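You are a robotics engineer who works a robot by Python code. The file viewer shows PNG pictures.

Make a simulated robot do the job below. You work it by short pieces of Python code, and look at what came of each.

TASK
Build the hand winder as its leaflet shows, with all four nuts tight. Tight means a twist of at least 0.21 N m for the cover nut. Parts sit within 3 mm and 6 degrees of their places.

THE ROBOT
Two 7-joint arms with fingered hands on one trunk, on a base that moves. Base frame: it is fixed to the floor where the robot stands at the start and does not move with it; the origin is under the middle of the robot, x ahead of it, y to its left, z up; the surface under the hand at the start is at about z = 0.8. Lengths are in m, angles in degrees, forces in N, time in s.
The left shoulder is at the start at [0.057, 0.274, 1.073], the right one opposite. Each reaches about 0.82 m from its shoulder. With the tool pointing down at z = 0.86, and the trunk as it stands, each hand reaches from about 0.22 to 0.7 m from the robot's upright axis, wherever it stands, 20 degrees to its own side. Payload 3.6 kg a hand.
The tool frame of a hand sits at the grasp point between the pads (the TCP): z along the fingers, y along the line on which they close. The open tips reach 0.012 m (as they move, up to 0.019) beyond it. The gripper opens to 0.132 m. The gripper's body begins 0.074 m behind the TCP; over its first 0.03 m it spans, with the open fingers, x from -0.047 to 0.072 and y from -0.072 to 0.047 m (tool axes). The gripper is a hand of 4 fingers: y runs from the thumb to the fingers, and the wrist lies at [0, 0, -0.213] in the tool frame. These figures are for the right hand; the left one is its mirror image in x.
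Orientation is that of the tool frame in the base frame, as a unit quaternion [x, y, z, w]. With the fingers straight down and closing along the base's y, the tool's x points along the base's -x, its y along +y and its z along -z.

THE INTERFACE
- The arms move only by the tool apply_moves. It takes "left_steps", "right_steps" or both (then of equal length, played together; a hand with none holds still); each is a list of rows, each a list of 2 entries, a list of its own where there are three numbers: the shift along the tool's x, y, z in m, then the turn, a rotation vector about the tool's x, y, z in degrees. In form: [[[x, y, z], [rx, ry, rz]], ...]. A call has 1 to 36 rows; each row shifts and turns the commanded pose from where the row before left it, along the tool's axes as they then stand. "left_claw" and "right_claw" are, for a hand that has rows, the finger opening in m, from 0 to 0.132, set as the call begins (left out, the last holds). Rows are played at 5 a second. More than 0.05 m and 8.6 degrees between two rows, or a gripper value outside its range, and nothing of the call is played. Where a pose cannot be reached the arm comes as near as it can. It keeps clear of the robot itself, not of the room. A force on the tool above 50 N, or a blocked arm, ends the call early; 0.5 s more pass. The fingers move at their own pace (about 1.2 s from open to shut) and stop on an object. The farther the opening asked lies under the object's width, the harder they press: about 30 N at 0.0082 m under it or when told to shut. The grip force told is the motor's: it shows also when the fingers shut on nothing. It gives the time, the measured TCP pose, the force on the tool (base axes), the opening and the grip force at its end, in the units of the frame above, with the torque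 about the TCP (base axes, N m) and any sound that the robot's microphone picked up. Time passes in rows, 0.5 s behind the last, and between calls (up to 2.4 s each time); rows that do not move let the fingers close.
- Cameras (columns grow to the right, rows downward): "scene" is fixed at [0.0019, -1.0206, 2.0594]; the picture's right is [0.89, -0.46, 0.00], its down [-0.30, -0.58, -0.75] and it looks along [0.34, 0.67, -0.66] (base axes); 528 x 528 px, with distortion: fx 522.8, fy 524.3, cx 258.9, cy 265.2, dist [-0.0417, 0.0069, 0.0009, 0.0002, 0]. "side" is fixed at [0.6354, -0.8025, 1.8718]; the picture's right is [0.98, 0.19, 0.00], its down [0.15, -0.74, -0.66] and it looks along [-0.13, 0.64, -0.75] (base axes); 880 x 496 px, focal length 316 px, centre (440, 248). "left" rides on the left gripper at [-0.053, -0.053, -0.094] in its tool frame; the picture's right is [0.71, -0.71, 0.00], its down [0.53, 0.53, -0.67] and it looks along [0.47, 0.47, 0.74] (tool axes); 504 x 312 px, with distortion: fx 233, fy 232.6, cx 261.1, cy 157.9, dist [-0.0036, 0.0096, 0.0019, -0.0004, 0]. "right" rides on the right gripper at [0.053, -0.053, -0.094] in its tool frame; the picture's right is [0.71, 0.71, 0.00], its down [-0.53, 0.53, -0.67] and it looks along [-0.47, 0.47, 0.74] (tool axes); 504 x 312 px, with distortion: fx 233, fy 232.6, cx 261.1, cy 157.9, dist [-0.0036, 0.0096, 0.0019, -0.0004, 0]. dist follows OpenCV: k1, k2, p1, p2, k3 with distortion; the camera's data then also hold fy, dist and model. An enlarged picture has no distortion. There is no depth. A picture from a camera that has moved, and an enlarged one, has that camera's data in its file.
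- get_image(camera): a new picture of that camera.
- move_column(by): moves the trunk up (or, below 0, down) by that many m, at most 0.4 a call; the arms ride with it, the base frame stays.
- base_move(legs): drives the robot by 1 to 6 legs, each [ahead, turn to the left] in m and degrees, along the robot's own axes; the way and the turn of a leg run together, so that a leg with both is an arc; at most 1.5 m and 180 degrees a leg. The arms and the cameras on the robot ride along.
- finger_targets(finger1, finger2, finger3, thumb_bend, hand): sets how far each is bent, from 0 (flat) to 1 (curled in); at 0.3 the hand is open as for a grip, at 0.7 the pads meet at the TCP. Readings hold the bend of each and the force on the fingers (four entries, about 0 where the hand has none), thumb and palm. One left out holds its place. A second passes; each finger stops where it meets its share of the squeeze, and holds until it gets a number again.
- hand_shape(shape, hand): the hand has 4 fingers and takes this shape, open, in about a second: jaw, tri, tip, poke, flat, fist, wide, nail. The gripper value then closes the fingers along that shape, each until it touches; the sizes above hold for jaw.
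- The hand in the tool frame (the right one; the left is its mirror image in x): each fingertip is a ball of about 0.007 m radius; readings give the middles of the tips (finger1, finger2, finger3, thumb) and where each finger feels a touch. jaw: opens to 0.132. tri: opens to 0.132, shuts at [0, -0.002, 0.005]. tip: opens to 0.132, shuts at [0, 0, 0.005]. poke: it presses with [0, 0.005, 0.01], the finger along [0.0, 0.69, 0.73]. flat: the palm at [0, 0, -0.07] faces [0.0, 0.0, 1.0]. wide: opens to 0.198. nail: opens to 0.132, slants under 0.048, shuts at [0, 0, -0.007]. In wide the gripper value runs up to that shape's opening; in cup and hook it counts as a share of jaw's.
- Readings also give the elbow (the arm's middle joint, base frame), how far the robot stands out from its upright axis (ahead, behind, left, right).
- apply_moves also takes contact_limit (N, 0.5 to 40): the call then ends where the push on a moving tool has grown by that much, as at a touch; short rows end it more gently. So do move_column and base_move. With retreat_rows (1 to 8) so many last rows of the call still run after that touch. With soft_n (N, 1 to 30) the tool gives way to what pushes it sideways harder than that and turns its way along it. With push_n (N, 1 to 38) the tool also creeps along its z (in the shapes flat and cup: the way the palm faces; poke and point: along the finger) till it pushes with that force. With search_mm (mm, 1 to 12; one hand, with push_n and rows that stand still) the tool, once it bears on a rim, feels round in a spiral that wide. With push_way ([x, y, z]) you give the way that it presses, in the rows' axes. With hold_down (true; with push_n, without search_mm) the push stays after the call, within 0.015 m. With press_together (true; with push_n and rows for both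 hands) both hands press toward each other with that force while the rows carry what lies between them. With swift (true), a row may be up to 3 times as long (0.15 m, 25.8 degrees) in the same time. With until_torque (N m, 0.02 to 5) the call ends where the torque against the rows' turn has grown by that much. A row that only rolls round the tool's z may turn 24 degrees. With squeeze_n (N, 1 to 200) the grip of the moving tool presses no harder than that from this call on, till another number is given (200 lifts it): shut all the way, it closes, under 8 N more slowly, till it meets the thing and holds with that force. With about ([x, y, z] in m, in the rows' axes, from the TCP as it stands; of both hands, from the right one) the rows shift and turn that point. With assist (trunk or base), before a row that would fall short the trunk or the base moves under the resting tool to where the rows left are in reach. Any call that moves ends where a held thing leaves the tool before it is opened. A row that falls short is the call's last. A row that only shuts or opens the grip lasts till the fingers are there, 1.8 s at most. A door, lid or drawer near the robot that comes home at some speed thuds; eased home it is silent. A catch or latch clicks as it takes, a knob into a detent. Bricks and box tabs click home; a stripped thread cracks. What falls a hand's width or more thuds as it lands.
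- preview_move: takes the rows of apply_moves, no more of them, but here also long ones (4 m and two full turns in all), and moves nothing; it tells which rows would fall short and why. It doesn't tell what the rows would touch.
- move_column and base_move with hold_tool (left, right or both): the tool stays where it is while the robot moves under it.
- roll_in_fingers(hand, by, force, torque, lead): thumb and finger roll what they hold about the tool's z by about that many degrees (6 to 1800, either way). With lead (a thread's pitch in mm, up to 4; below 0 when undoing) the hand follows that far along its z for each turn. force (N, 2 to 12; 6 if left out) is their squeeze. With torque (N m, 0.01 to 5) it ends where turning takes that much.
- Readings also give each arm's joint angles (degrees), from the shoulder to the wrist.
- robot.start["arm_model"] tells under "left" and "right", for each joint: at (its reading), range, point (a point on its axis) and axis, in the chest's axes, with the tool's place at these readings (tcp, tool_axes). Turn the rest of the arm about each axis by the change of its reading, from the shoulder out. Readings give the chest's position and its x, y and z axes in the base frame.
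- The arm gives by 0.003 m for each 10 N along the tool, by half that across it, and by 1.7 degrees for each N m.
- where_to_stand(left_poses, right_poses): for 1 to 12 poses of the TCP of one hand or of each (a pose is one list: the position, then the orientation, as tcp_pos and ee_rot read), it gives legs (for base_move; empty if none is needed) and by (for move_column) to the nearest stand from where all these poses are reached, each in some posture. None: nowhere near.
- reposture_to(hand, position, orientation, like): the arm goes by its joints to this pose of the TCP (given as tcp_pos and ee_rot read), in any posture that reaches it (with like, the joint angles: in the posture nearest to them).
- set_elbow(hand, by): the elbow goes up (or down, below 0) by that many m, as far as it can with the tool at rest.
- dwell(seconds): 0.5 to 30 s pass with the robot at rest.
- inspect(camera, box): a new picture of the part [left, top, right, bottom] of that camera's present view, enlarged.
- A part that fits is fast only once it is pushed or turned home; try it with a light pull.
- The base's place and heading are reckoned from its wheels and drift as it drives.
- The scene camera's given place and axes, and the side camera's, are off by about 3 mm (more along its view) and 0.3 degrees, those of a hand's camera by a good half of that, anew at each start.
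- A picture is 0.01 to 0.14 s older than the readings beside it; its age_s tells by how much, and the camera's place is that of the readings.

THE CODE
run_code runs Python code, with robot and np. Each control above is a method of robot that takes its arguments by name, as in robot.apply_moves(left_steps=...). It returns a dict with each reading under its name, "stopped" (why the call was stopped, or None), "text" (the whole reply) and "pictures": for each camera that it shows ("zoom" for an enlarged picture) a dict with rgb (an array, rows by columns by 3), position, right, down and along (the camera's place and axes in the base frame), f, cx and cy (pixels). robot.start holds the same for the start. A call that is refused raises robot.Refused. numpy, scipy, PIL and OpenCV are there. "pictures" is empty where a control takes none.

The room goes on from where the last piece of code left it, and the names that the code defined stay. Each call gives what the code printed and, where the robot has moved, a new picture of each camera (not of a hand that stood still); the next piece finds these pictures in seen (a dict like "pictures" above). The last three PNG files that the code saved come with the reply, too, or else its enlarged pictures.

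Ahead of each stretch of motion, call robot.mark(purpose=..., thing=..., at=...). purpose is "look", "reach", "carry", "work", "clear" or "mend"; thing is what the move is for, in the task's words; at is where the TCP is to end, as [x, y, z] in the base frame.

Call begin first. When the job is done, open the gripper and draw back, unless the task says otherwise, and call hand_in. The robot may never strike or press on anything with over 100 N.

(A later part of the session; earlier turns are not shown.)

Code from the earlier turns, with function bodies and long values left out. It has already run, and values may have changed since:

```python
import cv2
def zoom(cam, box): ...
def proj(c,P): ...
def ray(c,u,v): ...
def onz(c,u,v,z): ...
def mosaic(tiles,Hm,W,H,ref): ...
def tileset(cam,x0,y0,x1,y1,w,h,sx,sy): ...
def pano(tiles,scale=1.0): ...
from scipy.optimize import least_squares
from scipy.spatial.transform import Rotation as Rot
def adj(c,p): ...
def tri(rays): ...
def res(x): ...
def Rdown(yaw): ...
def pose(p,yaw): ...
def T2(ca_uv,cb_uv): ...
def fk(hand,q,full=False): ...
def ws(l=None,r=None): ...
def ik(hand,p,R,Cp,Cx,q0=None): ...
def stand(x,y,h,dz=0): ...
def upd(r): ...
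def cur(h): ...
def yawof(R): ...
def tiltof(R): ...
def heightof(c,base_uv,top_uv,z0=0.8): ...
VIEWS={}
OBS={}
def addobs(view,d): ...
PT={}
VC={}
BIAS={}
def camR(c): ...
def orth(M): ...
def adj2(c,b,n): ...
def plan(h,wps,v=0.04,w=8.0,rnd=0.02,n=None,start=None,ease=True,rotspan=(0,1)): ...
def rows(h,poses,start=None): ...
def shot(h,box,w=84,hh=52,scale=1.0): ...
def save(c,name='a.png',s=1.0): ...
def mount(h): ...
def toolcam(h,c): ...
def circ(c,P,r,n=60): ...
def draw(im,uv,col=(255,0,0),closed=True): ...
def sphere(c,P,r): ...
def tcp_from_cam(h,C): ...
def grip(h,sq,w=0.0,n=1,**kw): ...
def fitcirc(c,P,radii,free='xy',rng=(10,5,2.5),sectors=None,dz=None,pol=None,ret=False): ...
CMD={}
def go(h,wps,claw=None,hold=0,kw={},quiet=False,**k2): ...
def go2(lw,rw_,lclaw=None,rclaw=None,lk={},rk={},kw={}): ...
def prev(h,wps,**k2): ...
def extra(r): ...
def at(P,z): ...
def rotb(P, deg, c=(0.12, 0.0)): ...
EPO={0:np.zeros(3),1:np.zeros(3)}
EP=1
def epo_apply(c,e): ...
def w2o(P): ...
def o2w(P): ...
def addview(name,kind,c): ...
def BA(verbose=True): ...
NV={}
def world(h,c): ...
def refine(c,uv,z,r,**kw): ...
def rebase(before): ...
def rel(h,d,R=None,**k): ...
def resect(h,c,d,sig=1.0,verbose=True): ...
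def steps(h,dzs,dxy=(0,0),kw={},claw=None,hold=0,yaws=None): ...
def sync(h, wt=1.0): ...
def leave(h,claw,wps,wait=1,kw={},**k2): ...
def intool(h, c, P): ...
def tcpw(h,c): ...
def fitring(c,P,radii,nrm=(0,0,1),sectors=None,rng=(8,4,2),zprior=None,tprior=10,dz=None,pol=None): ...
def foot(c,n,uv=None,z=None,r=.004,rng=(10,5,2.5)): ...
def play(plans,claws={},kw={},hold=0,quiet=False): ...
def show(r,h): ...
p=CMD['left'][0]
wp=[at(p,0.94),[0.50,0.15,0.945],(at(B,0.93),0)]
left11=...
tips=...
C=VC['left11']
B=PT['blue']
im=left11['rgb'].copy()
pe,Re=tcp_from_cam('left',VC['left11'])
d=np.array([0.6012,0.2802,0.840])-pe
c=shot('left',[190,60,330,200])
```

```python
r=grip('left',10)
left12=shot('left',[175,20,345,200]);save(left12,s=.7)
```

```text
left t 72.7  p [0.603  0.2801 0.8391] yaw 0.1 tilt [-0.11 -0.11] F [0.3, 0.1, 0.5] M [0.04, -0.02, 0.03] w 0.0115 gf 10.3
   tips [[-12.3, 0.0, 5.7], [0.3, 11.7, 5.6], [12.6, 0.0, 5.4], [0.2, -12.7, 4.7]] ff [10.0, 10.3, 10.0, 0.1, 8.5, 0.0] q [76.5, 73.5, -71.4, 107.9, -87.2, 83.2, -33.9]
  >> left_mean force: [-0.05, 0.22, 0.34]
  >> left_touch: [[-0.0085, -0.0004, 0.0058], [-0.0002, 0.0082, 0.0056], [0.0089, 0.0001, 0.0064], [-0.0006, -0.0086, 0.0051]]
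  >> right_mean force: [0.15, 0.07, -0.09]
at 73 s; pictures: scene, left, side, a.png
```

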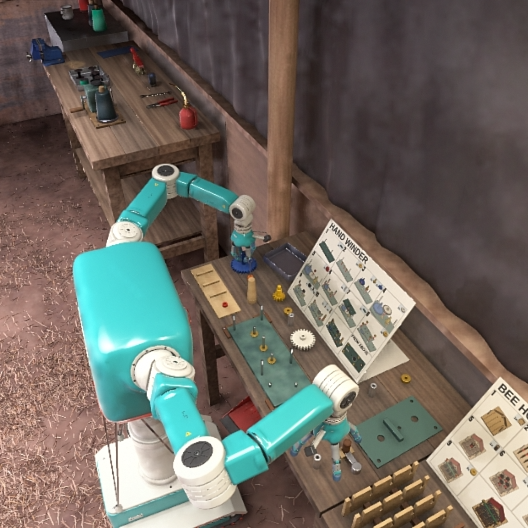

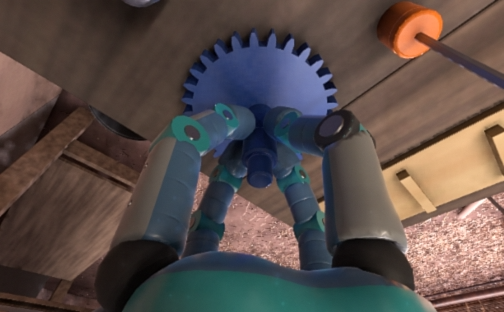

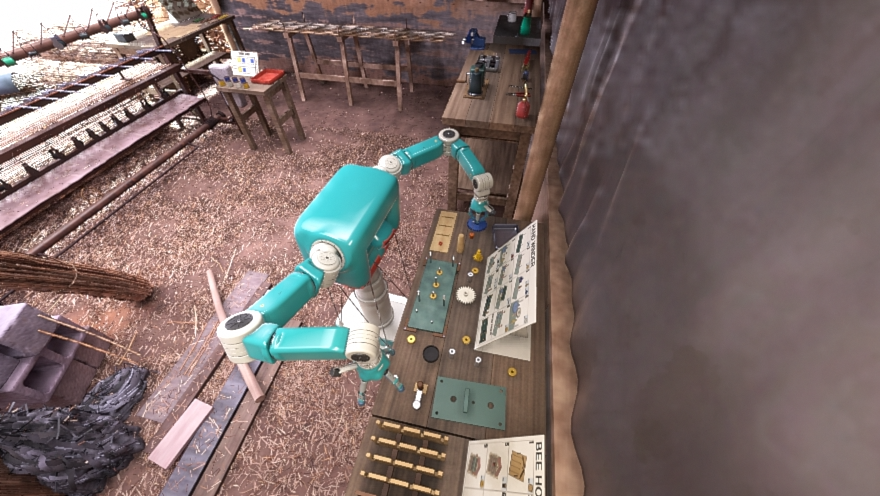

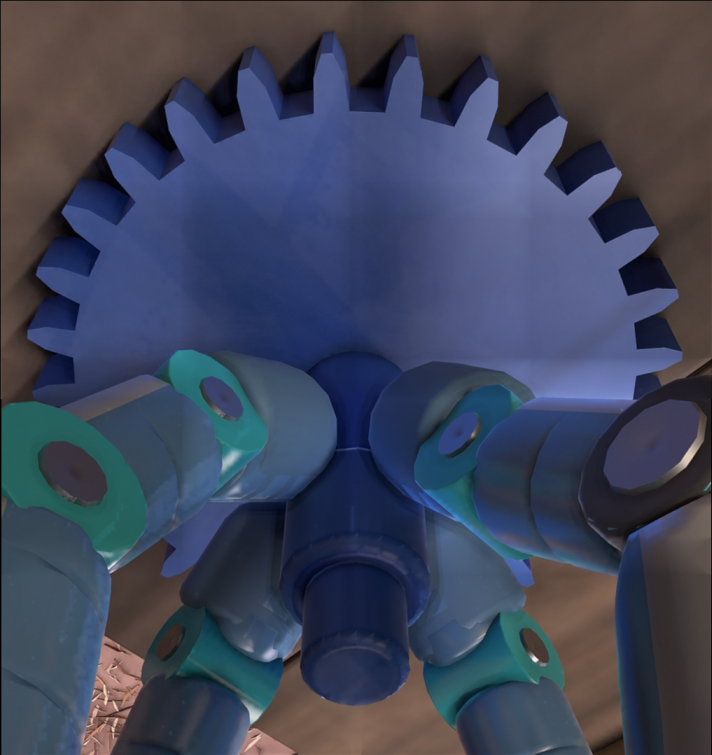

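```python
def fitgear(c,uv,idx,Zt,Rt_,x0,extra_pts=[],tprior=3,sgn=1):
    uv=np.array(uv,float);idx=np.array(idx)
    W=onz(c,*uv[0],x0[2])-x0;ph=np.arctan2(W[1],W[0])-sgn*idx[0]*2*np.pi/Zt
    def mod(x):
        R=Rot.from_rotvec([-x[4],x[3],0]);a=x[5]+sgn*idx*2*np.pi/Zt
        P=np.stack([Rt_*np.cos(a),Rt_*np.sin(a),0*a],1)
        if extra_pts: P=np.vstack([P,[[0,0,dz] for dz,_ in extra_pts]])
        return x[:3]+R.apply(P)
    U=np.vstack([uv]+[[u] for _,u in extra_pts])
    s=least_squares(lambda x:np.r_[(proj(c,mod(x))-U).ravel()/1.5,x[3:5]/np.radians(tprior)],np.r_[x0,0,0,ph],loss='soft_l1',x_scale=[1e-3]*3+[.01]*3)
    print('gear',(s.x[:3]*1e3).round(1),'tilt',np.degrees(s.x[3:5]).round(2),'phase',round(np.degrees(s.x[5]),1),'rms',(s.fun[:-2].std()*1.5).round(1));return s.x
tc=toolcam('left',left12)
uv=np.array([(28,335),(37,272),(63,211),(107,152),(168,103),(244,67),(328,53),(411,54),(490,79),(563,119),(620,174),(657,234),(677,295),(681,355)])/.7
for sg in(1,-1): xg=fitgear(tc,uv,range(14),30,.0474,[0,0,.031],sgn=sg)
xg=fitgear(tc,uv,range(14),30,.0474,[0,0,.031],extra_pts=[(-.053,np.array((355,676))/.7)])
# adjustment with the plate's regularity
def plate_con(X):
    g=lambda n:X[n]
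    u=(g('S1')+g('S2')-g('S3')-g('S4'));u=u/np.linalg.norm(u);v=np.array([u[1],-u[0],0]);m=(g('S1')+g('S2')+g('S3')+g('S4'))/4
    r=[g('S1')[2]-g('S2')[2],g('S1')[2]-g('S3')[2],g('S1')[2]-g('S4')[2],g('A1')[2]-g('A3')[2],g('P1')[2]-g('P2')[2],
       (g('S1')-g('S2'))@u,(g('S3')-g('S4'))@u,(g('S1')-g('S3'))@v,(g('S2')-g('S4'))@v]+[(g(n)-m)@v for n in('A1','A2','A3')]
    r+=[g('j1')[2]-g('j2')[2],g('j1')[2]-g('j4')[2],g('nut1')[2]-g('nut2')[2],g('nut1')[2]-g('nut3')[2],g('nut1')[2]-g('nut4')[2],g('sp1')[2]-g('sp2')[2],g('sp1')[2]-g('sp3')[2],g('sp1')[2]-g('sp4')[2]]
    r+=[((g('A1')-g('A2'))@u-(g('A2')-g('A3'))@u-0.009)]
    return np.array(r)/.0001
import inspect as _i
def BA(verbose=True):
    kinds=['side','scene','left','right']
    hv=[v for v in VIEWS if VIEWS[v][0] in('left','right')]
    pts=[n for n in OBS if len(OBS[n])>=2];eps=[e for e in EPO if e>0]
    x0=[np.concatenate([BIAS.get(kk,np.zeros(6)) for kk in kinds]),np.concatenate([NV.get(v,np.zeros(6)) for v in hv]),np.concatenate([EPO[e] for e in eps])]
    for n in pts:
        x0.append(PT[n] if n in PT else tri([(VIEWS[v][1]['position'],ray(VIEWS[v][1],*uv)) for v,uv in OBS[n].items()]))
    x0=np.concatenate(x0); o1=24+6*len(hv);o=o1+3*len(eps)
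    byv={v:[(i,OBS[n][v]) for i,n in enumerate(pts) if v in OBS[n]] for v in VIEWS}
    def cams(x):
        out={}
        for v,(kd,c) in VIEWS.items():
            d=adj2(c,x[6*kinds.index(kd):][:6],x[24+6*hv.index(v):][:6] if v in hv else np.zeros(6))
            if v in hv and c.get('ep',0)>0: d=epo_apply(d,x[o1+3*eps.index(c['ep']):][:3])
            out[v]=d
        return out
    def res(x):
        r=[]
        for i,kd in enumerate(kinds):
            s=1 if i<2 else .55
            r+=[x[6*i:6*i+3]/(.003*s),x[6*i+3:6*i+6]/np.radians(.3*s)]
        r+=[(x[24:o1].reshape(-1,6)/np.r_[[.0008]*3,[np.radians(.12)]*3]).ravel(),(x[o1:o].reshape(-1,3)/[.008,.008,.012]).ravel()]
        C=cams(x);X=x[o:].reshape(-1,3)
        r.append(plate_con(dict(zip(pts,X))))
        for v,l in byv.items():
            if l:
                e=(proj(C[v],X[[i for i,_ in l]])-np.array([uv for _,uv in l])).ravel()/C[v].get('sig',1.0)
                r.append(np.sign(e)*np.sqrt(8*(np.sqrt(1+e*e/4)-1)))
        return np.concatenate(r)
    s=least_squares(res,x0,x_scale=.001,max_nfev=12)
    VC.update(cams(s.x))
    for i,kd in enumerate(kinds): BIAS[kd]=s.x[6*i:6*i+6]
    for i,v in enumerate(hv): NV[v]=s.x[24+6*i:][:6]
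    for i,e in enumerate(eps): EPO[e]=s.x[o1+3*i:][:3]
    for n,P in zip(pts,s.x[o:].reshape(-1,3)): PT[n]=P
    if verbose:
        for kd in kinds[2:]: print(kd,(BIAS[kd][:3]*1e3).round(1),np.degrees(BIAS[kd][3:]).round(2))
        for v in hv[-verbose:]: print(v,(NV[v][:3]*1e3).round(1),np.degrees(NV[v][3:]).round(2))
        print('epoch',EPO[EP][:2]*1e3,np.degrees(EPO[EP][2]))
    bad=[(n,v,(proj(VC[v],PT[n])-uv).round(1)) for n in pts for v,uv in OBS[n].items() if np.abs(proj(VC[v],PT[n])-uv).max()>2.5*VC[v].get('sig',1.0)]
    print('bad',bad)
for v in('left2','left3','left4','left5','left8','left10','left11'): VIEWS[v][1]['sig']=1.5
BA(9)
for n in['S1','S2','S3','S4','A1','A2','A3','P1','P2','j1','nut1','sp1','blue','collar']:print(n,PT[n])
tc=toolcam('left',left12);xg=fitgear(tc,uv,range(14),30,.0474,[0,0,.031],extra_pts=[(-.053,np.array((355,676))/.7)])
for v,ns in(('left4',['S3','S4','A3']),('left8',['A1','A2']),('left10',['A1','S1','S2'])):
    for n in ns: foot(VC[v],n)
```

```text
gear [-0.5 -0.4 30.9] tilt [0.16 0.17] phase 149.1 rms 2.1
gear [-0.5 -0.4 31. ] tilt [-179.9    -0.01] phase 31.0 rms 2.1
gear [-0.6 -0.4 31.1] tilt [-0.49 -0.41] phase 149.1 rms 2.3
left [ 0.4 -1.8 -2. ] [-0.06  0.19  0.03]
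right [-0.8 -0.4  0.4] [-0.13  0.04  0.15]
left2 [-0.2  0.8 -0. ] [ 0.   -0.   -0.01]
right2 [ 0.5 -0.  -0.2] [ 0.02 -0.03 -0.  ]
left4 [-0.8 -0.9 -0.1] [-0.01  0.02  0.02]
left3 [ 0.3 -0.6  0.3] [-0.   -0.01 -0.  ]
right3 [ 0.5 -0.1 -0.1] [-0.02 -0.    0.01]
left5 [ 0.   0.2 -0.1] [ 0.01 -0.01  0.01]
left8 [0.1 0.8 0.3] [ 0.04  0.   -0.04]
left10 [-0.1  0.7 -1.3] [-0.08  0.03 -0.04]
left11 [ 0.2 -0.7  0.3] [-0.01  0.07  0.  ]
epoch [-0.1935  0.055 ] -0.010882657839867601
bad []
S1 [0.4361 0.0047 0.8783]
S2 [0.5325 0.0037 0.8783]
S3 [ 0.4341 -0.1885  0.8783]
S4 [ 0.5305 -0.1895  0.8783]
A1 [ 0.4838 -0.0413  0.8461]
A2 [ 0.4832 -0.1043  0.866 ]
A3 [ 0.4826 -0.1584  0.8461]
P1 [ 0.4358 -0.2358  0.8252]
P2 [ 0.5015 -0.2697  0.8252]
j1 [0.4121 0.0307 0.8066]
nut1 [ 0.6274 -0.0002  0.8129]
sp1 [ 0.6119 -0.0469  0.8435]
blue [0.6008 0.2805 0.8618]
collar [0.456  0.1217 0.8124]
gear [-0.3 -0.5 31. ] tilt [-0.49 -0.4 ] phase 149.1 rms 2.3
  foot S3 [0. 0. 0.] 1.00
  foot S4 [-0.1  0.   0. ] 0.90
  foot A3 [0.  0.4 0. ] 1.00
  foot A1 [-0.5  0.6  0. ] 0.84
  foot A2 [-0.6  0.3  0. ] 1.00
  foot A1 [-0.4  0.9  0. ] 0.79
  foot S1 [-0.7  0.8  0. ] 0.83
  foot S2 [-0.2  0.8  0. ] 1.00
at 73 s; pictures: none, as the robot has not moved
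```

```python
ZP=0.8122
sync('left',0.6)
p=CMD['left'][0];A1=w2o(PT['A1'])
wp=[at(p,0.962),at(A1,0.962),(at(A1,0.897),-15)]
if prev('left',wp,rnd=.04):
    robot.mark(purpose='carry',thing='blue gear to its axle',at=at(A1,0.856))
    r=go('left',wp,rnd=.04)
    left13=shot('left',[130,0,400,220]);save(left13,s=.6)
```

```text
every row is in reach
left t 76.1  p [ 0.4843 -0.0416  0.8965] yaw -14.9 tilt [-0.1   0.13] F [0.1, -0.5, 0.1] M [0.01, -0.01, 0.01] w 0.0119 gf 10.2
   tips [[-12.3, 0.0, 5.7], [0.3, 11.7, 5.6], [12.6, 0.0, 5.4], [0.2, -12.7, 4.7]] ff [9.7, 10.1, 9.8, 0.0, 9.1, 0.0] q [100.6, 26.2, -73.9, 101.7, -81.7, 88.4, -3.7]
   meas-cmd mm [ 0.3 -0.3 -0.5]
  >> left_touch: [[-0.0081, 0.0004, 0.0053], [-0.0005, 0.0077, 0.0051], [0.0091, -0.0006, 0.0057], [0.0001, -0.0093, 0.0057]]
at 76 s; pictures: scene, left, side, a.png
```

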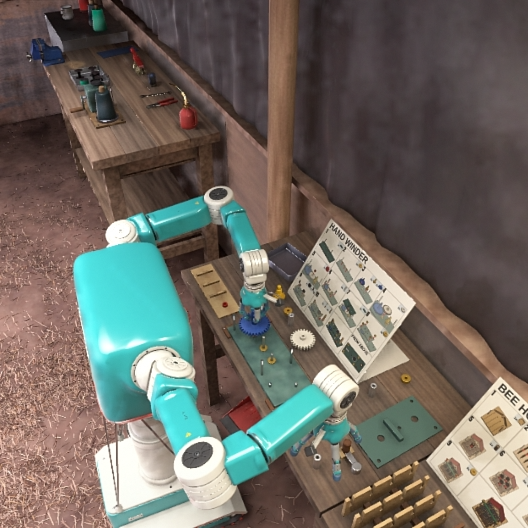

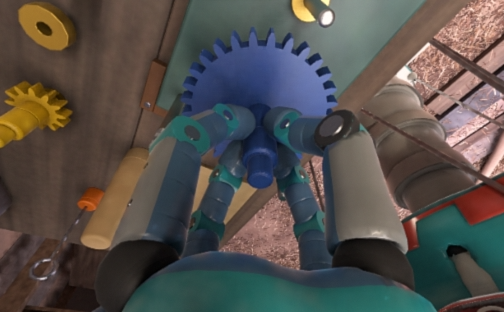

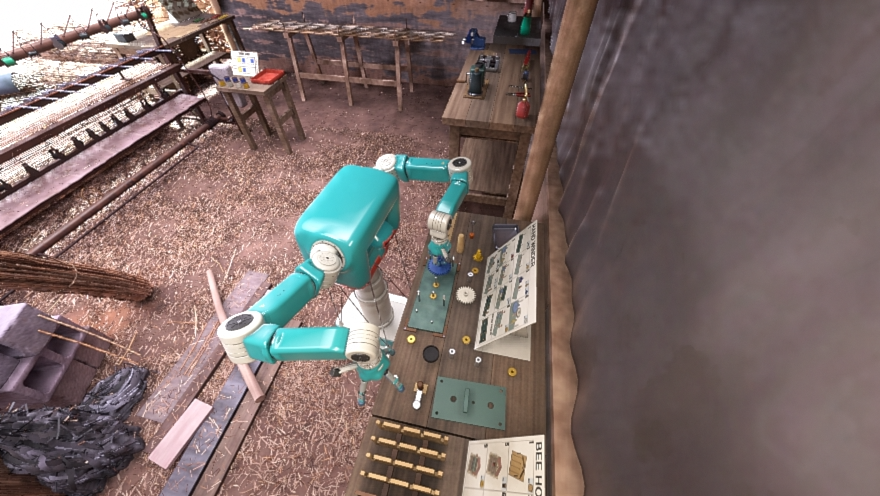

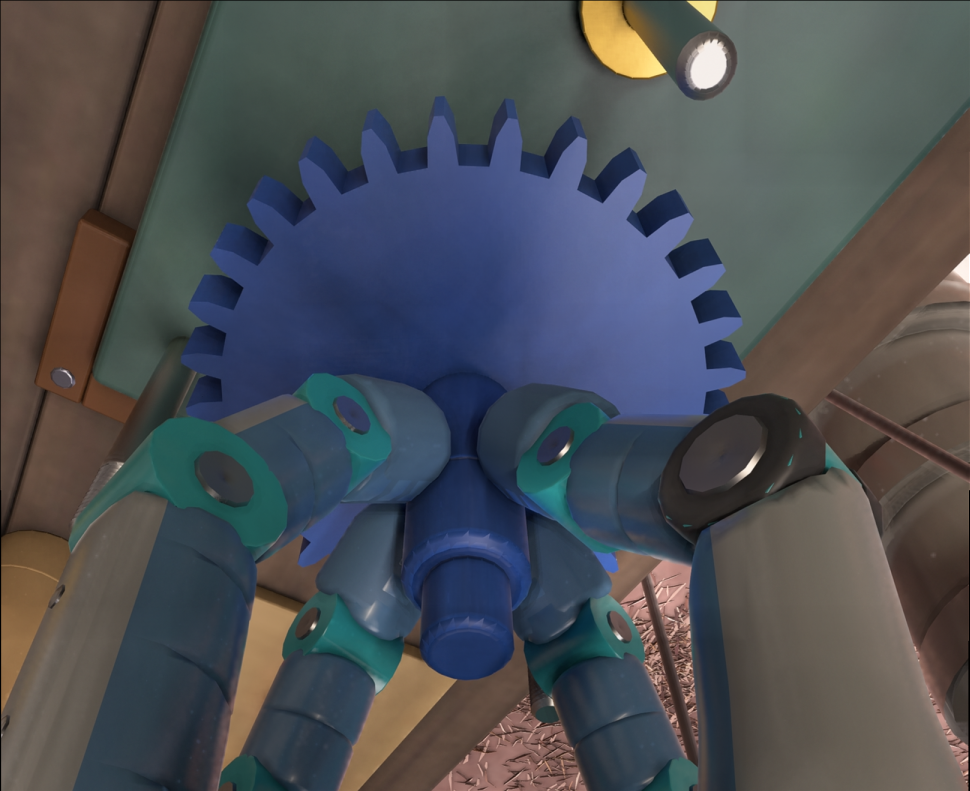

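```python
c=world('left',left13);d={};left13['sig']=1.5
for n,uv,r_ in [('A2',(709,63),.0025),('j2',(63,378),.0024),('S1',(547,714),.003)]:
    d[n]=refine(c,np.array(uv)/.6,PT[n][2],r_);print(n,proj(c,PT[n]))
C=resect('left',left13,d,1.5)
tc=toolcam('left',left13)
uv=np.array([(182,356),(189,304),(213,252),(249,201),(301,159),(365,128),(437,115),(509,116),(578,137),(641,170),(691,217),(723,269),(740,321),(743,373)])/.6
xg=fitgear(tc,uv,range(14),30,.0474,[0,0,.031])
pe,Re=tcp_from_cam('left',C);hole=pe+Re.apply([-0.0002,-0.0005,0.039]);print('tcp',pe,tcpw('left',left13)[0],'hole',hole,PT['A1'],tiltof(Re))
```

```text
ref [1182.  105.] [1179.2  107.9] [0.0027] 0.61
A2 [1176.7561  132.9112]
  ref [105. 630.] [103.2 629.9] [0.0024] 0.76
j2 [104.8225 642.4326]
  ref [ 912. 1190.] [ 911.7 1191.1] [0.0027] 0.69
S1 [ 912.9417 1193.1029]
resect [-1.3  1.2 -0.3] [ 0.1  -0.14  0.01] res [ 0.5  0.7 -1.3  1.2  0.4 -2.5]
gear [-0.8 -0.4 31.4] tilt [-0.46 -0.69] phase 148.8 rms 2.0
tcp [ 0.4832 -0.0418  0.8965] [ 0.4842 -0.0423  0.8966] hole [ 0.4832 -0.0422  0.8575] [ 0.4838 -0.0413  0.8461] [-0.1348  0.1642]
at 76 s; pictures: none, as the robot has not moved
```

```python
r=steps('left',[-.003]*3+[-.0018]*4+[-.004]*5+[-.002]*2,dxy=(0.0003,0.0008),kw=dict(contact_limit=4))
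c=zoom('side',[420,250,460,290]);save(c,'b.png',.7)
```

```text
left t 79.2  p [ 0.4843 -0.0405  0.8573] yaw -14.9 tilt [-0.23  0.03] F [0.0, -2.3, 0.9] M [-0.01, 0.03, -0.01] w 0.0119 gf 10.1
   tips [[-12.3, 0.0, 5.7], [0.3, 11.7, 5.6], [12.6, 0.0, 5.4], [0.2, -12.7, 4.7]] ff [10.1, 10.2, 9.3, 0.0, 10.0, 0.1] q [97.1, 25.3, -77.0, 102.5, -86.0, 85.4, -3.1]
   meas-cmd mm [0.  0.  0.5]
  >> left_touch: [[-0.0085, 0.0, 0.0046], [0.0001, 0.0079, 0.0044], [0.0093, 0.0001, 0.005], [-0.0003, -0.009, 0.0052]]
at 79 s; pictures: scene, left, side, b.png
```

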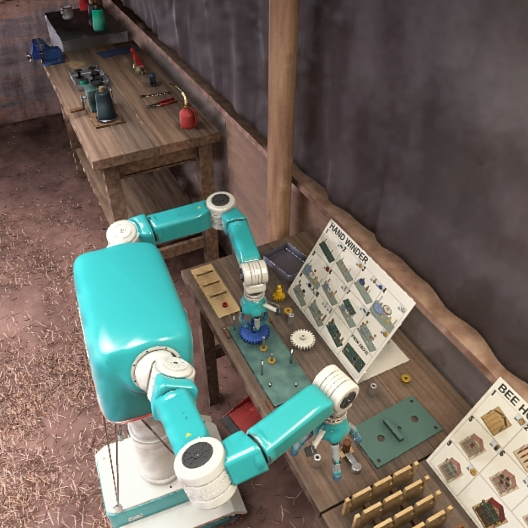

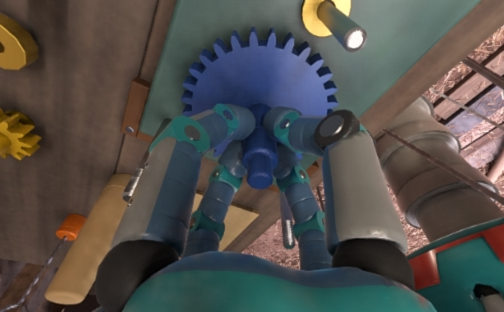

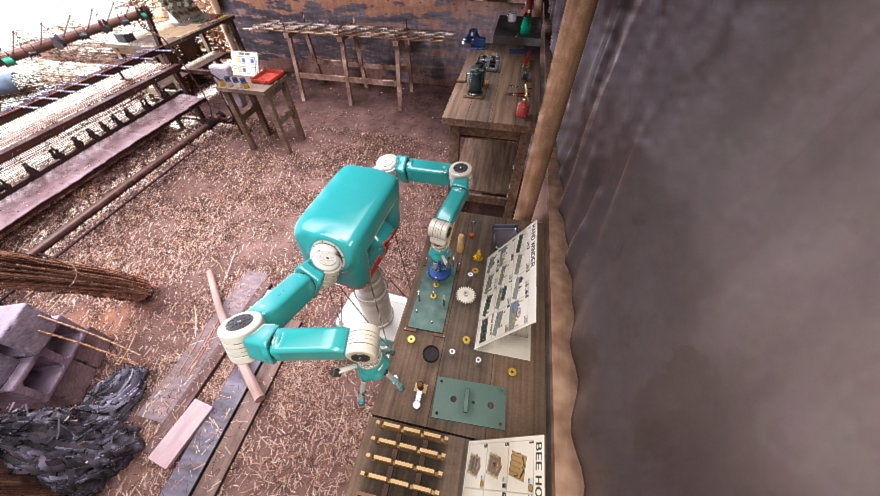

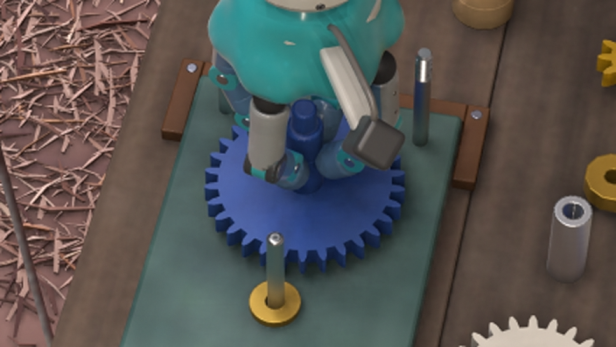

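```python
sync('left',0.5)
p=CMD['left'][0];Pn=w2o(PT['pinion'])
wp=[at(p,0.918),at(Pn,0.918),(at(Pn,0.844),-45)]
if prev('left',wp,rnd=.025):
    robot.mark(purpose='reach',thing='yellow pinion',at=at(Pn,0.844))
    r=leave('left',0.036,wp,rnd=.025,v=0.035,rotspan=(0.2,0.8))
    c=shot('left',[190,50,330,200]);save(c,s=.7)
```

```text
every row is in reach
left t 82.8  p [0.6319 0.0698 0.8431] yaw -45.0 tilt [-0.26 -0.02] F [1.1, -0.4, 0.9] M [-0.03, -0.01, -0.04] w 0.035 gf 0.1
   tips [[-24.9, -0.4, 5.6], [0.5, 25.3, 4.9], [24.2, -0.4, 4.6], [-0.3, -24.6, 6.3]] ff [0.0, 0.0, 0.0, 0.0, 0.0, 0.0] q [89.3, 39.1, -75.5, 86.9, -88.0, 86.7, -64.3]
   meas-cmd mm [-0.   0.2 -0.9]
at 83 s; pictures: scene, left, side, a.png
```

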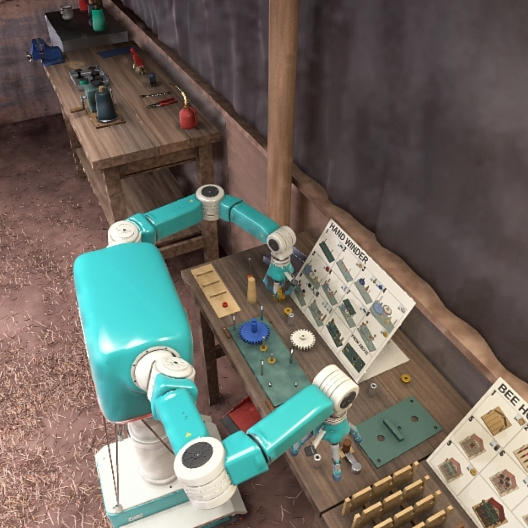

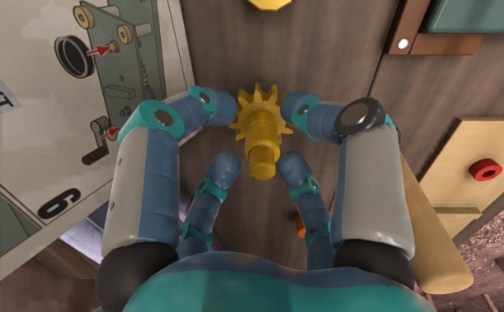

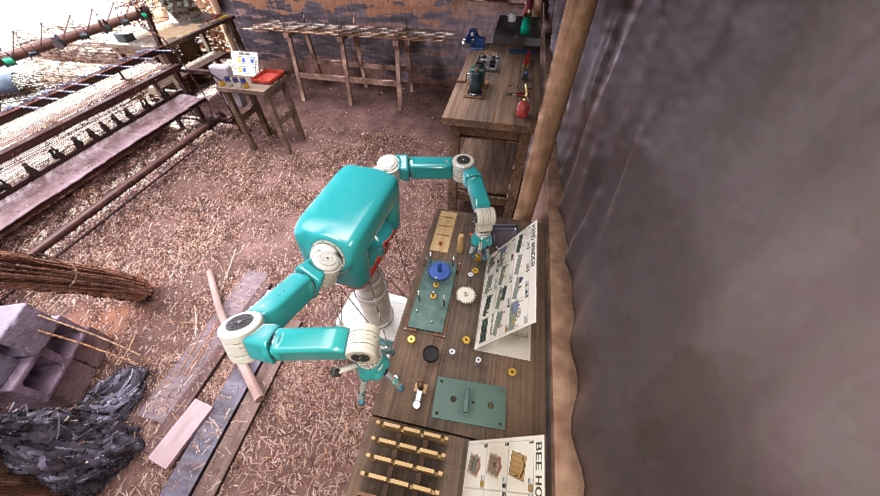

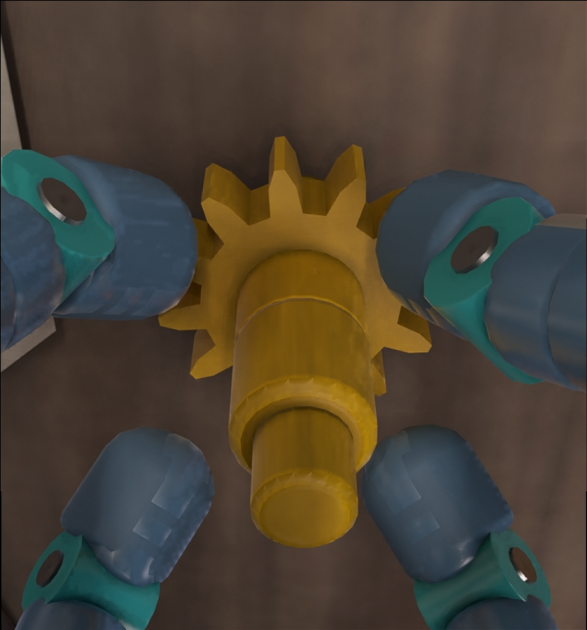

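```python
tc=toolcam('left',c)
uv=np.array([(194,376),(160,322),(204,196),(283,171),(359,178),(431,348)])/.7
xp=fitgear(tc,uv,[0,1,3,4,5,8],12,.0204,[0,0,.022],extra_pts=[(-.041,np.array((304,513))/.7)],tprior=.3)
d=cur('left')[1].apply([xp[0],xp[1]+0.0003,0]);print(d)
r=steps('left',[0,0],dxy=d[:2],claw=0.0,kw=dict(squeeze_n=8))
left14=shot('left',[190,50,330,200]);save(left14,s=.7)
```

```text
gear [-0.4 -2.3 22.4] tilt [-0.07 -0.  ] phase 96.7 rms 2.4
[-0.0011 -0.0017  0.    ]
left t 83.7  p [0.6308 0.0682 0.8441] yaw -45.0 tilt [-0.26 -0.02] F [0.3, 0.1, 0.1] M [-0.01, 0.01, 0.01] w 0.0131 gf 0.0
   tips [[-13.4, -0.3, 6.0], [0.6, 17.1, 6.2], [15.5, 0.0, 6.3], [0.8, -12.7, 6.7]] ff [0.5, 0.5, 0.4, 0.1, 0.7, 0.0] q [89.4, 39.0, -75.5, 87.1, -88.0, 86.7, -63.9]
   meas-cmd mm [-0.   0.4  0.1]
  >> left_touch: [[-0.0084, -0.0003, 0.0063], [0.0002, 0.0112, 0.0062], [0.009, -0.0008, 0.0057], [0.0, -0.0064, 0.0057]]
at 84 s; pictures: scene, left, side, a.png
```

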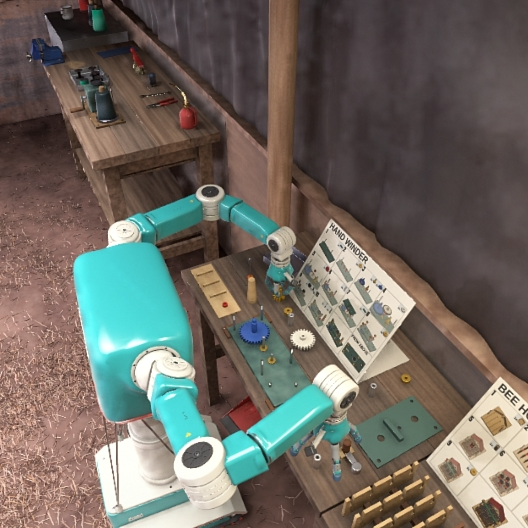

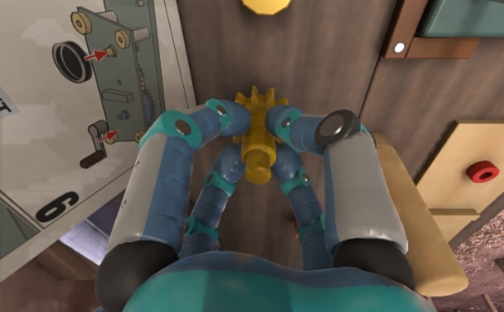

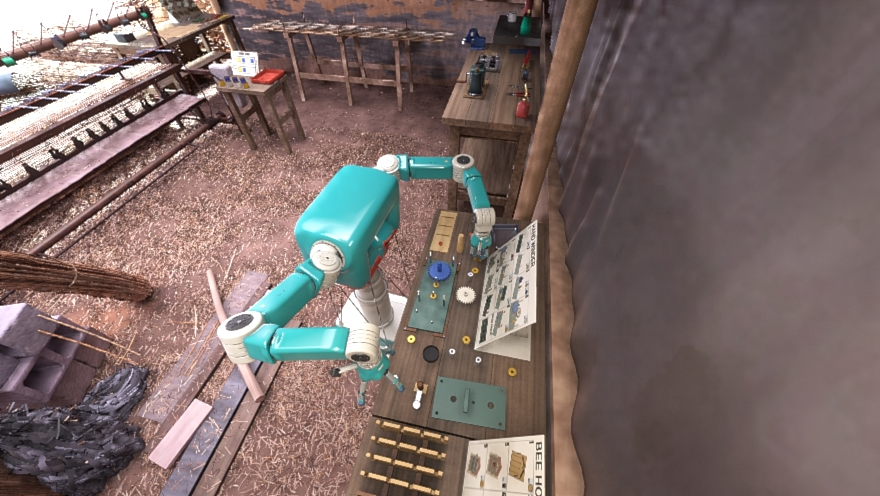

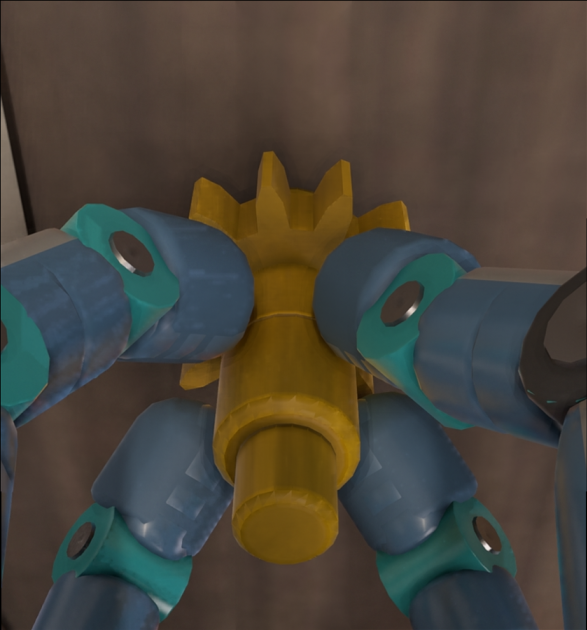

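```python
sync('left',0.5)
p=CMD['left'][0];A3=w2o(PT['A3'])
wp=[at(p,0.937),at(A3,0.937),(at(A3,0.902),-45)]
if prev('left',wp,rnd=.035):
    robot.mark(purpose='carry',thing='yellow pinion to its axle',at=at(A3,0.86))
    r=leave('left',None,wp,wait=2,rnd=.035)
    left15=shot('left',[140,20,380,220]);save(left15,s=.7)
```

```text
every row is in reach
left t 86.9  p [ 0.4822 -0.1598  0.9025] yaw -45.0 tilt [ 0.11 -0.04] F [-0.4, 0.7, -0.3] M [-0.02, 0.01, 0.0] w 0.013 gf 8.3
   tips [[-12.2, 0.2, 4.9], [0.6, 14.6, 4.7], [13.5, 0.4, 5.3], [-0.3, -11.3, 5.7]] ff [7.6, 7.8, 7.2, 0.0, 7.2, 0.0] q [106.8, 5.1, -73.1, 73.6, -81.9, 89.7, -39.9]
   meas-cmd mm [-0.6 -1.4  0.5]
  >> left_touch: [[-0.0082, 0.0007, 0.0052], [-0.0005, 0.0102, 0.0048], [0.0087, 0.0003, 0.0054], [0.0001, -0.0067, 0.0047]]
at 87 s; pictures: scene, left, side, a.png
```

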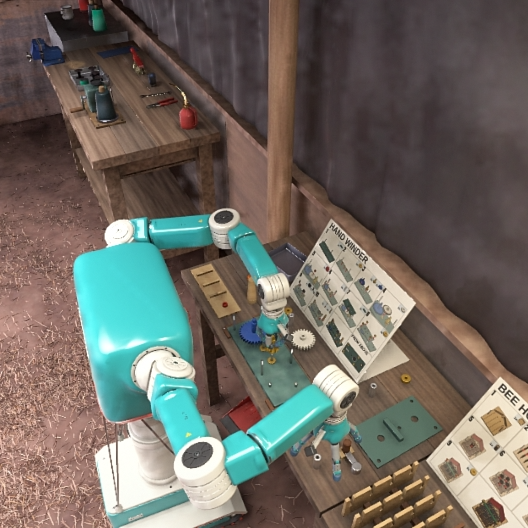

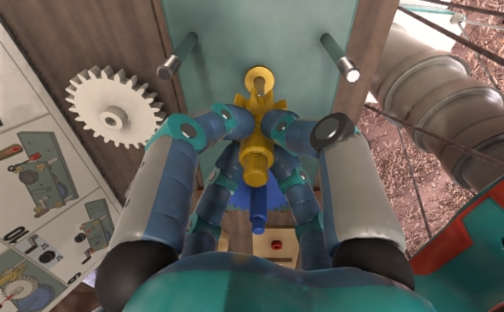

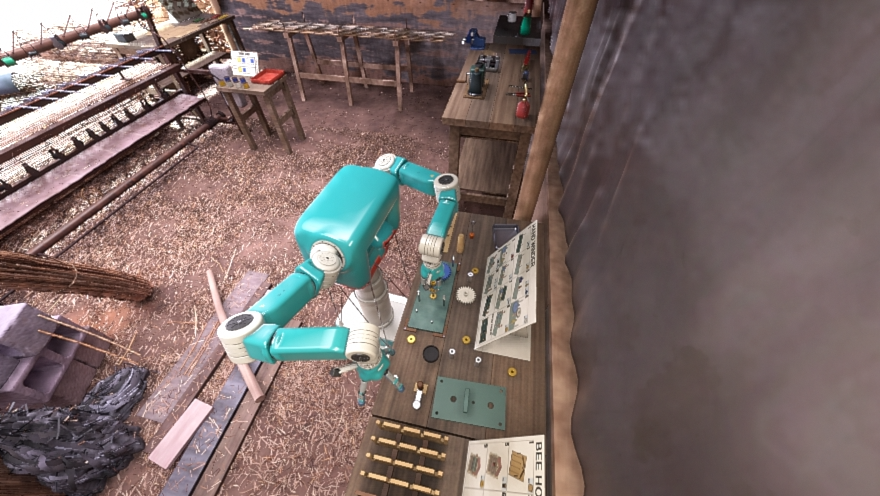

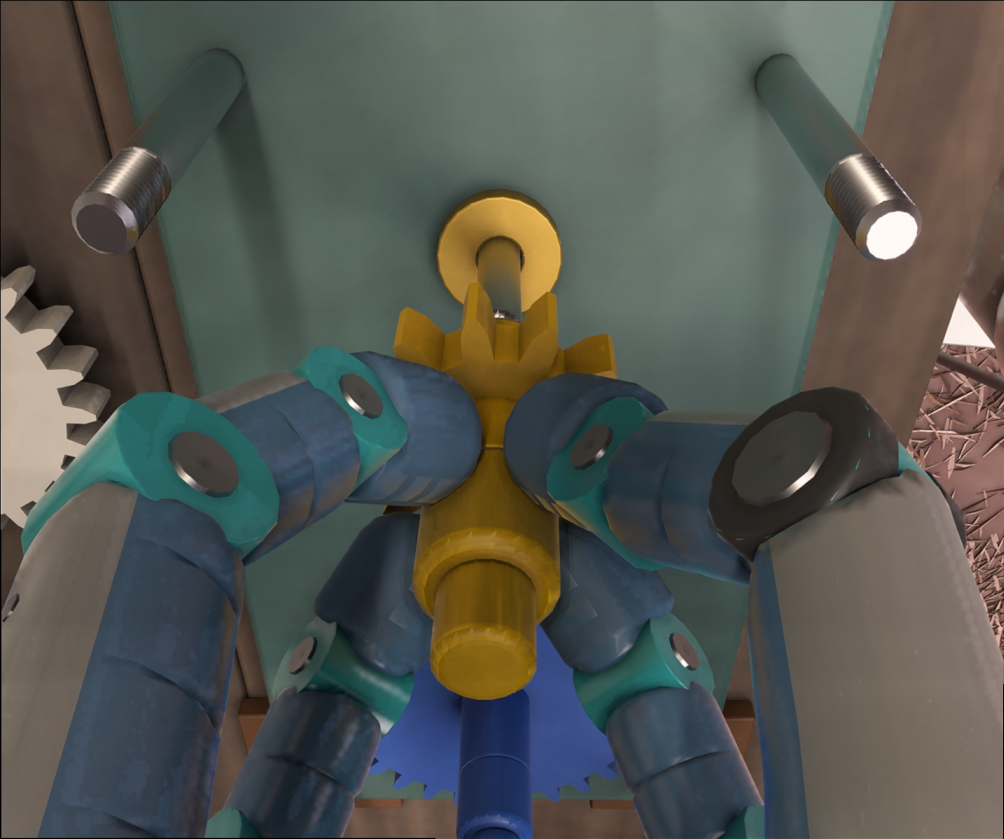

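```python
c=world('left',left15);d={};left15['sig']=1.5
for n,uv,r_ in [('S4',(101,229),.003),('S3',(892,235),.003)]:
    d[n]=refine(c,np.array(uv)/.7,PT[n][2],r_);print(n,proj(c,PT[n]))
addview('left15','left',left15);addobs('left15',d)
C=resect('left',left15,d,1.5)
for n in('S3','S4'):
    kk,uv=foot(C,n);d[kk]=uv
kk,uv=foot(C,'A3',z=ZP+.004)
C=resect('left',left15,d,1.5)
tc=toolcam('left',left15)
uv=np.array([(396,345),(474,318),(551,327),(613,368)])/.7
xp=fitgear(tc,uv,[0,1,2,3],12,.0204,[0,0,.022],extra_pts=[(-.041,np.array((483,665))/.7)],tprior=5)
def drawpart(im,c,x,rings,col=(255,0,0)):
    R=Rot.from_rotvec([-x[4],x[3],0]);t=np.linspace(0,2*np.pi,60)
    for dz,r_ in rings: draw(im,proj(c,x[:3]+R.apply(np.stack([r_*np.cos(t),r_*np.sin(t),0*t+dz],1))),col)
im=left15['rgb'].copy();drawpart(im,tc,xp,[(0,.0204),(.008,.0204),(0,.009),(-.011,.009),(-.028,.009),(-.040,.006),(-.041,.005)])
save(cv2.resize(im[380:1020,520:920],None,fx=1.4,fy=1.4))
```

```text
ref [144. 327.] [144.8 325.9] [0.003] 1.00
S4 [157.5709 328.595 ]
  ref [1274.  336.] [1273.7  336.3] [0.003] 1.00
S3 [1274.3065  336.3017]
resect [-0.5  0.6 -1.1] [ 0.   -0.    0.08] res [ 0.4  0.3 -0.3 -0.4]
  foot S3 [ 0.2 -0.3  0. ] 1.00
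  foot S4 [-0.3 -0.3  0. ] 0.90
  foot A3 [-0.3 -0.6  0. ] 0.70
resect [-0.5  0.4 -1. ] [ 0.1  -0.02  0.07] res [ 0.8 -0.2 -0.4 -0.8  0.8  0.7 -1.2  0.7]
gear [ 0.1  1.3 23.5] tilt [-1.66 -3.83] phase -173.6 rms 2.0
at 87 s; pictures: a.png
```

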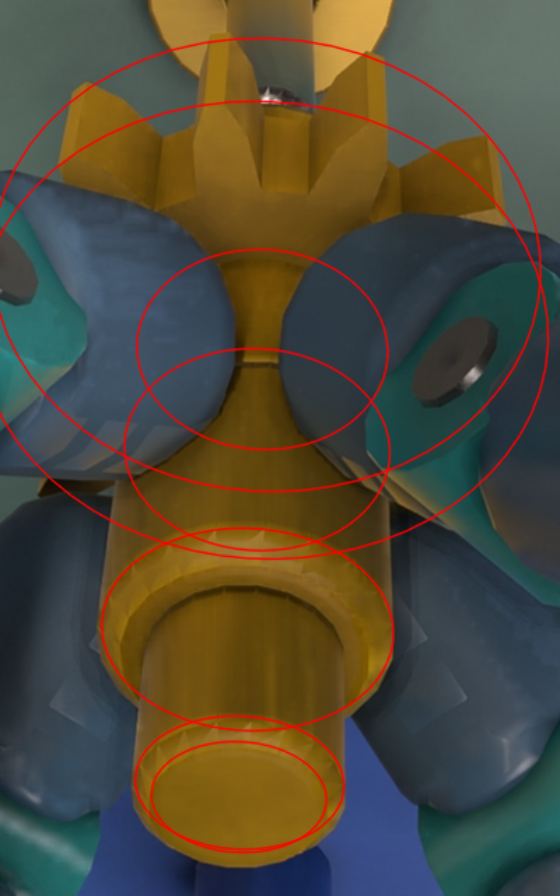

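```python
def align(h,pe,Re,mouth,tilt,target,yaw=None):
    """commanded pose that puts the held part's mouth (tool frame) at target, upright"""
    Rp=Rot.from_rotvec(np.radians([-tilt[1],tilt[0],0]))
    Rn=Rdown(yawof(Re) if yaw is None else yaw)*Rp.inv()
    pn=np.array(target)-Rn.apply(mouth)
    dR=Rn*Re.inv()
    return CMD[h][0]+pn-pe,dR*CMD[h][1]
def insert(h,pose,n0,dzs,kw,hold=0,claw=None,yaws=None):
    pl=plan(h,[pose],start=CMD[h],n=n0,ease=False) if n0 else []
    p,R=pose
    for i,dz in enumerate(dzs):
        p=p+[0,0,dz]
        if yaws is not None: R=Rot.from_euler('z',yaws[i],degrees=True)*R
        pl.append((p,R))
    return play({h:pl},{h:claw},kw,hold)
pe,Re=tcp_from_cam('left',C);print(pe,tcpw('left',left15)[0],'mouth',pe+Re.apply([-.0002,-.0001,.0435]),PT['A3'])
ps=align('left',pe,Re,[-.0002,-.0001,.0435],(-1.0,-3.0),at(PT['A3'],0.8495))
r=insert('left',ps,3,[-.0018]*5+[-.004]*5+[-.002]*1,dict(contact_limit=4))
c=shot('left',[190,50,330,200]);save(c,s=.6)
```

```text
[ 0.4821 -0.159   0.9016] [ 0.4823 -0.1597  0.9025] mouth [ 0.4822 -0.1592  0.8581] [ 0.4826 -0.1584  0.8461]
left t 90.4  p [ 0.4815 -0.1584  0.8613] yaw -45.1 tilt [1.4  2.77] F [0.2, -1.0, -0.6] M [-0.03, 0.01, 0.03] w 0.013 gf 8.3
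   tips [[-12.2, 0.2, 4.9], [0.6, 14.6, 4.7], [13.5, 0.4, 5.3], [-0.3, -11.3, 5.7]] ff [7.9, 7.5, 7.1, 0.0, 7.2, 0.1] q [102.3, 1.3, -73.8, 71.9, -88.0, 91.4, -39.3]
   meas-cmd mm [-0.6  1.2 -1. ]
  >> left_touch: [[-0.0083, 0.0005, 0.0054], [0.0002, 0.0115, 0.0045], [0.0091, -0.0006, 0.005], [0.0004, -0.0063, 0.0047]]
at 90 s; pictures: scene, left, side, a.png
```

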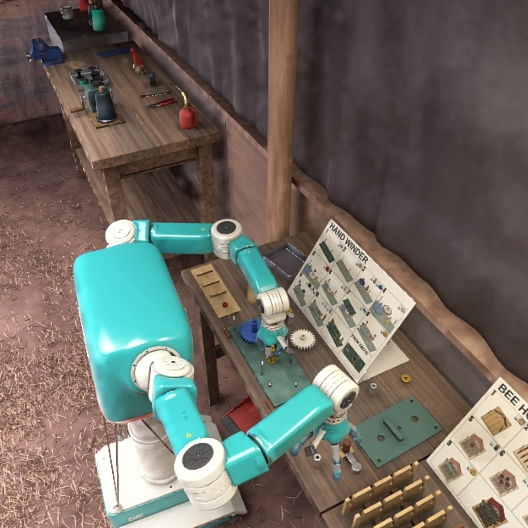

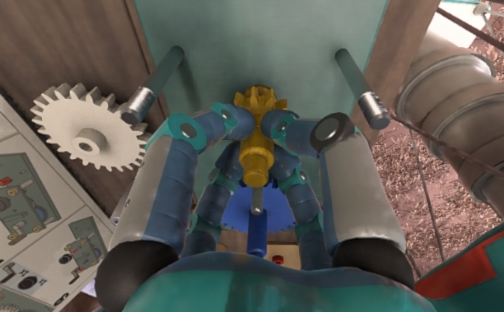

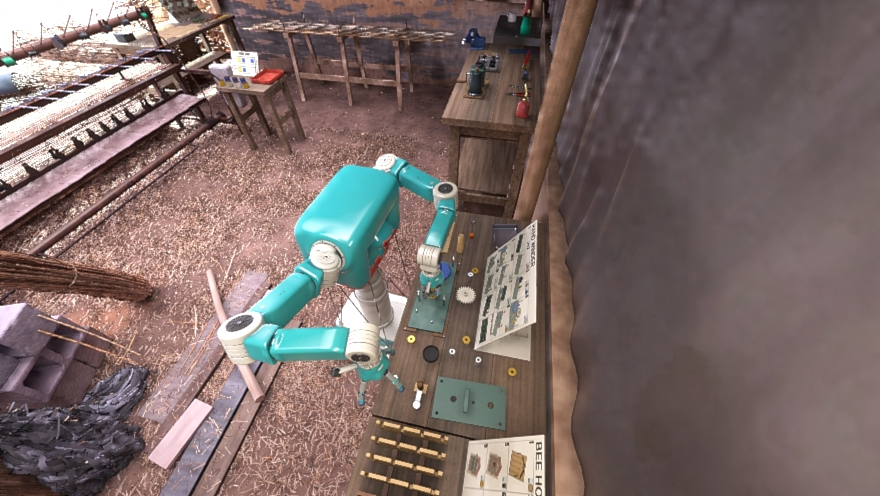

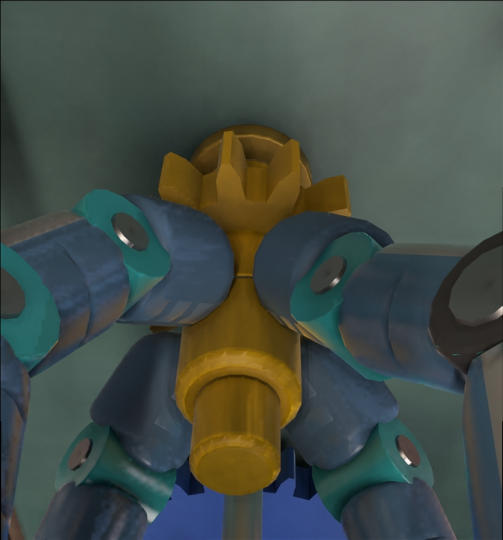

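```python
sync('left',0.6);sync('right',0.6)
p=CMD['left'][0];K=w2o(PT['collar']);Wg=w2o(PT['white'])
lw=[at(p,0.925),at(K,0.925),(at(K,0.865),-45)]
rw=[[0.55,-0.30,0.97],at(Wg,0.94),(at(Wg,0.875),-45)]
ok=prev('left',lw,rnd=.03)
print(robot.preview_move(right_steps=rows('right',plan('right',[at(w2o(PT['white'])+[0,-.1,0],0.95),(at(w2o(PT['white'])+[0,-.1,0],0.82),-45)],start=CMD['right']),CMD['right']))['text'].split('\n')[0])
A=[CMD['left']]+plan('left',lw,start=CMD['left'],rnd=.03,n=14);B=plan('right',rw,start=CMD['right'],rnd=.06,n=15)
print(robot.preview_move(left_steps=rows('left',A,CMD['left']),right_steps=rows('right',B,CMD['right']))['text'])
if ok:
    robot.mark(purpose='reach',thing='white gear (right hand) and red collar (left hand)',at=at(Wg,0.823))
    r=play({'left':A,'right':B},{'left':0.036,'right':0.098})
    right4=shot('right',[150,0,370,220]);save(right4,s=.65)
    left16=shot('left',[200,0,320,140]);save(left16,'b.png',s=.5)
```

```text
every row is in reach
every row is in reach
every row is in reach
left fingertips at the last pose, as now bent (base frame): [[0.465, 0.112, 0.86], [0.467, 0.131, 0.86], [0.446, 0.131, 0.86], [0.448, 0.113, 0.86]]
right fingertips at the last pose, as now bent (base frame): [[0.553, -0.081, 0.871], [0.655, -0.081, 0.872], [0.655, -0.182, 0.872], [0.553, -0.183, 0.871]]
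left t 94.6  p [0.4575 0.1215 0.8645] yaw -45.2 tilt [-0.02  0.26] F [0.4, 0.1, 0.0] M [0.04, -0.02, 0.0] w 0.0354 gf 0.1
   tips [[-24.8, -0.5, 5.2], [-0.3, 24.7, 4.9], [25.0, -0.1, 4.8], [0.3, -24.5, 5.5]] ff [0.0, 0.1, 0.0, 0.0, 0.0, 0.0] q [81.8, 52.3, -65.8, 132.2, -88.1, 92.5, -33.4]
   meas-cmd mm [ 1.3 -0.2 -0.5]
right t 94.6  p [ 0.6065 -0.1332  0.8763] yaw -44.8 tilt [ 0.11 -0.04] F [-0.6, 0.4, -0.1] M [0.03, 0.02, -0.01] w 0.0962 gf 0.1
   tips [[55.7, -0.2, 5.4], [0.0, 54.9, 4.9], [-54.6, 0.0, 4.9], [0.2, -55.1, 6.0]] ff [0.0, 0.0, 0.1, 0.0, 0.1, 0.0] q [132.7, 25.7, -136.7, 86.7, -29.0, 49.4, 172.1]
   meas-cmd mm [ 0.5 -2.3  1.3]
at 95 s; pictures: scene, right, left, side, a.png, b.png
```

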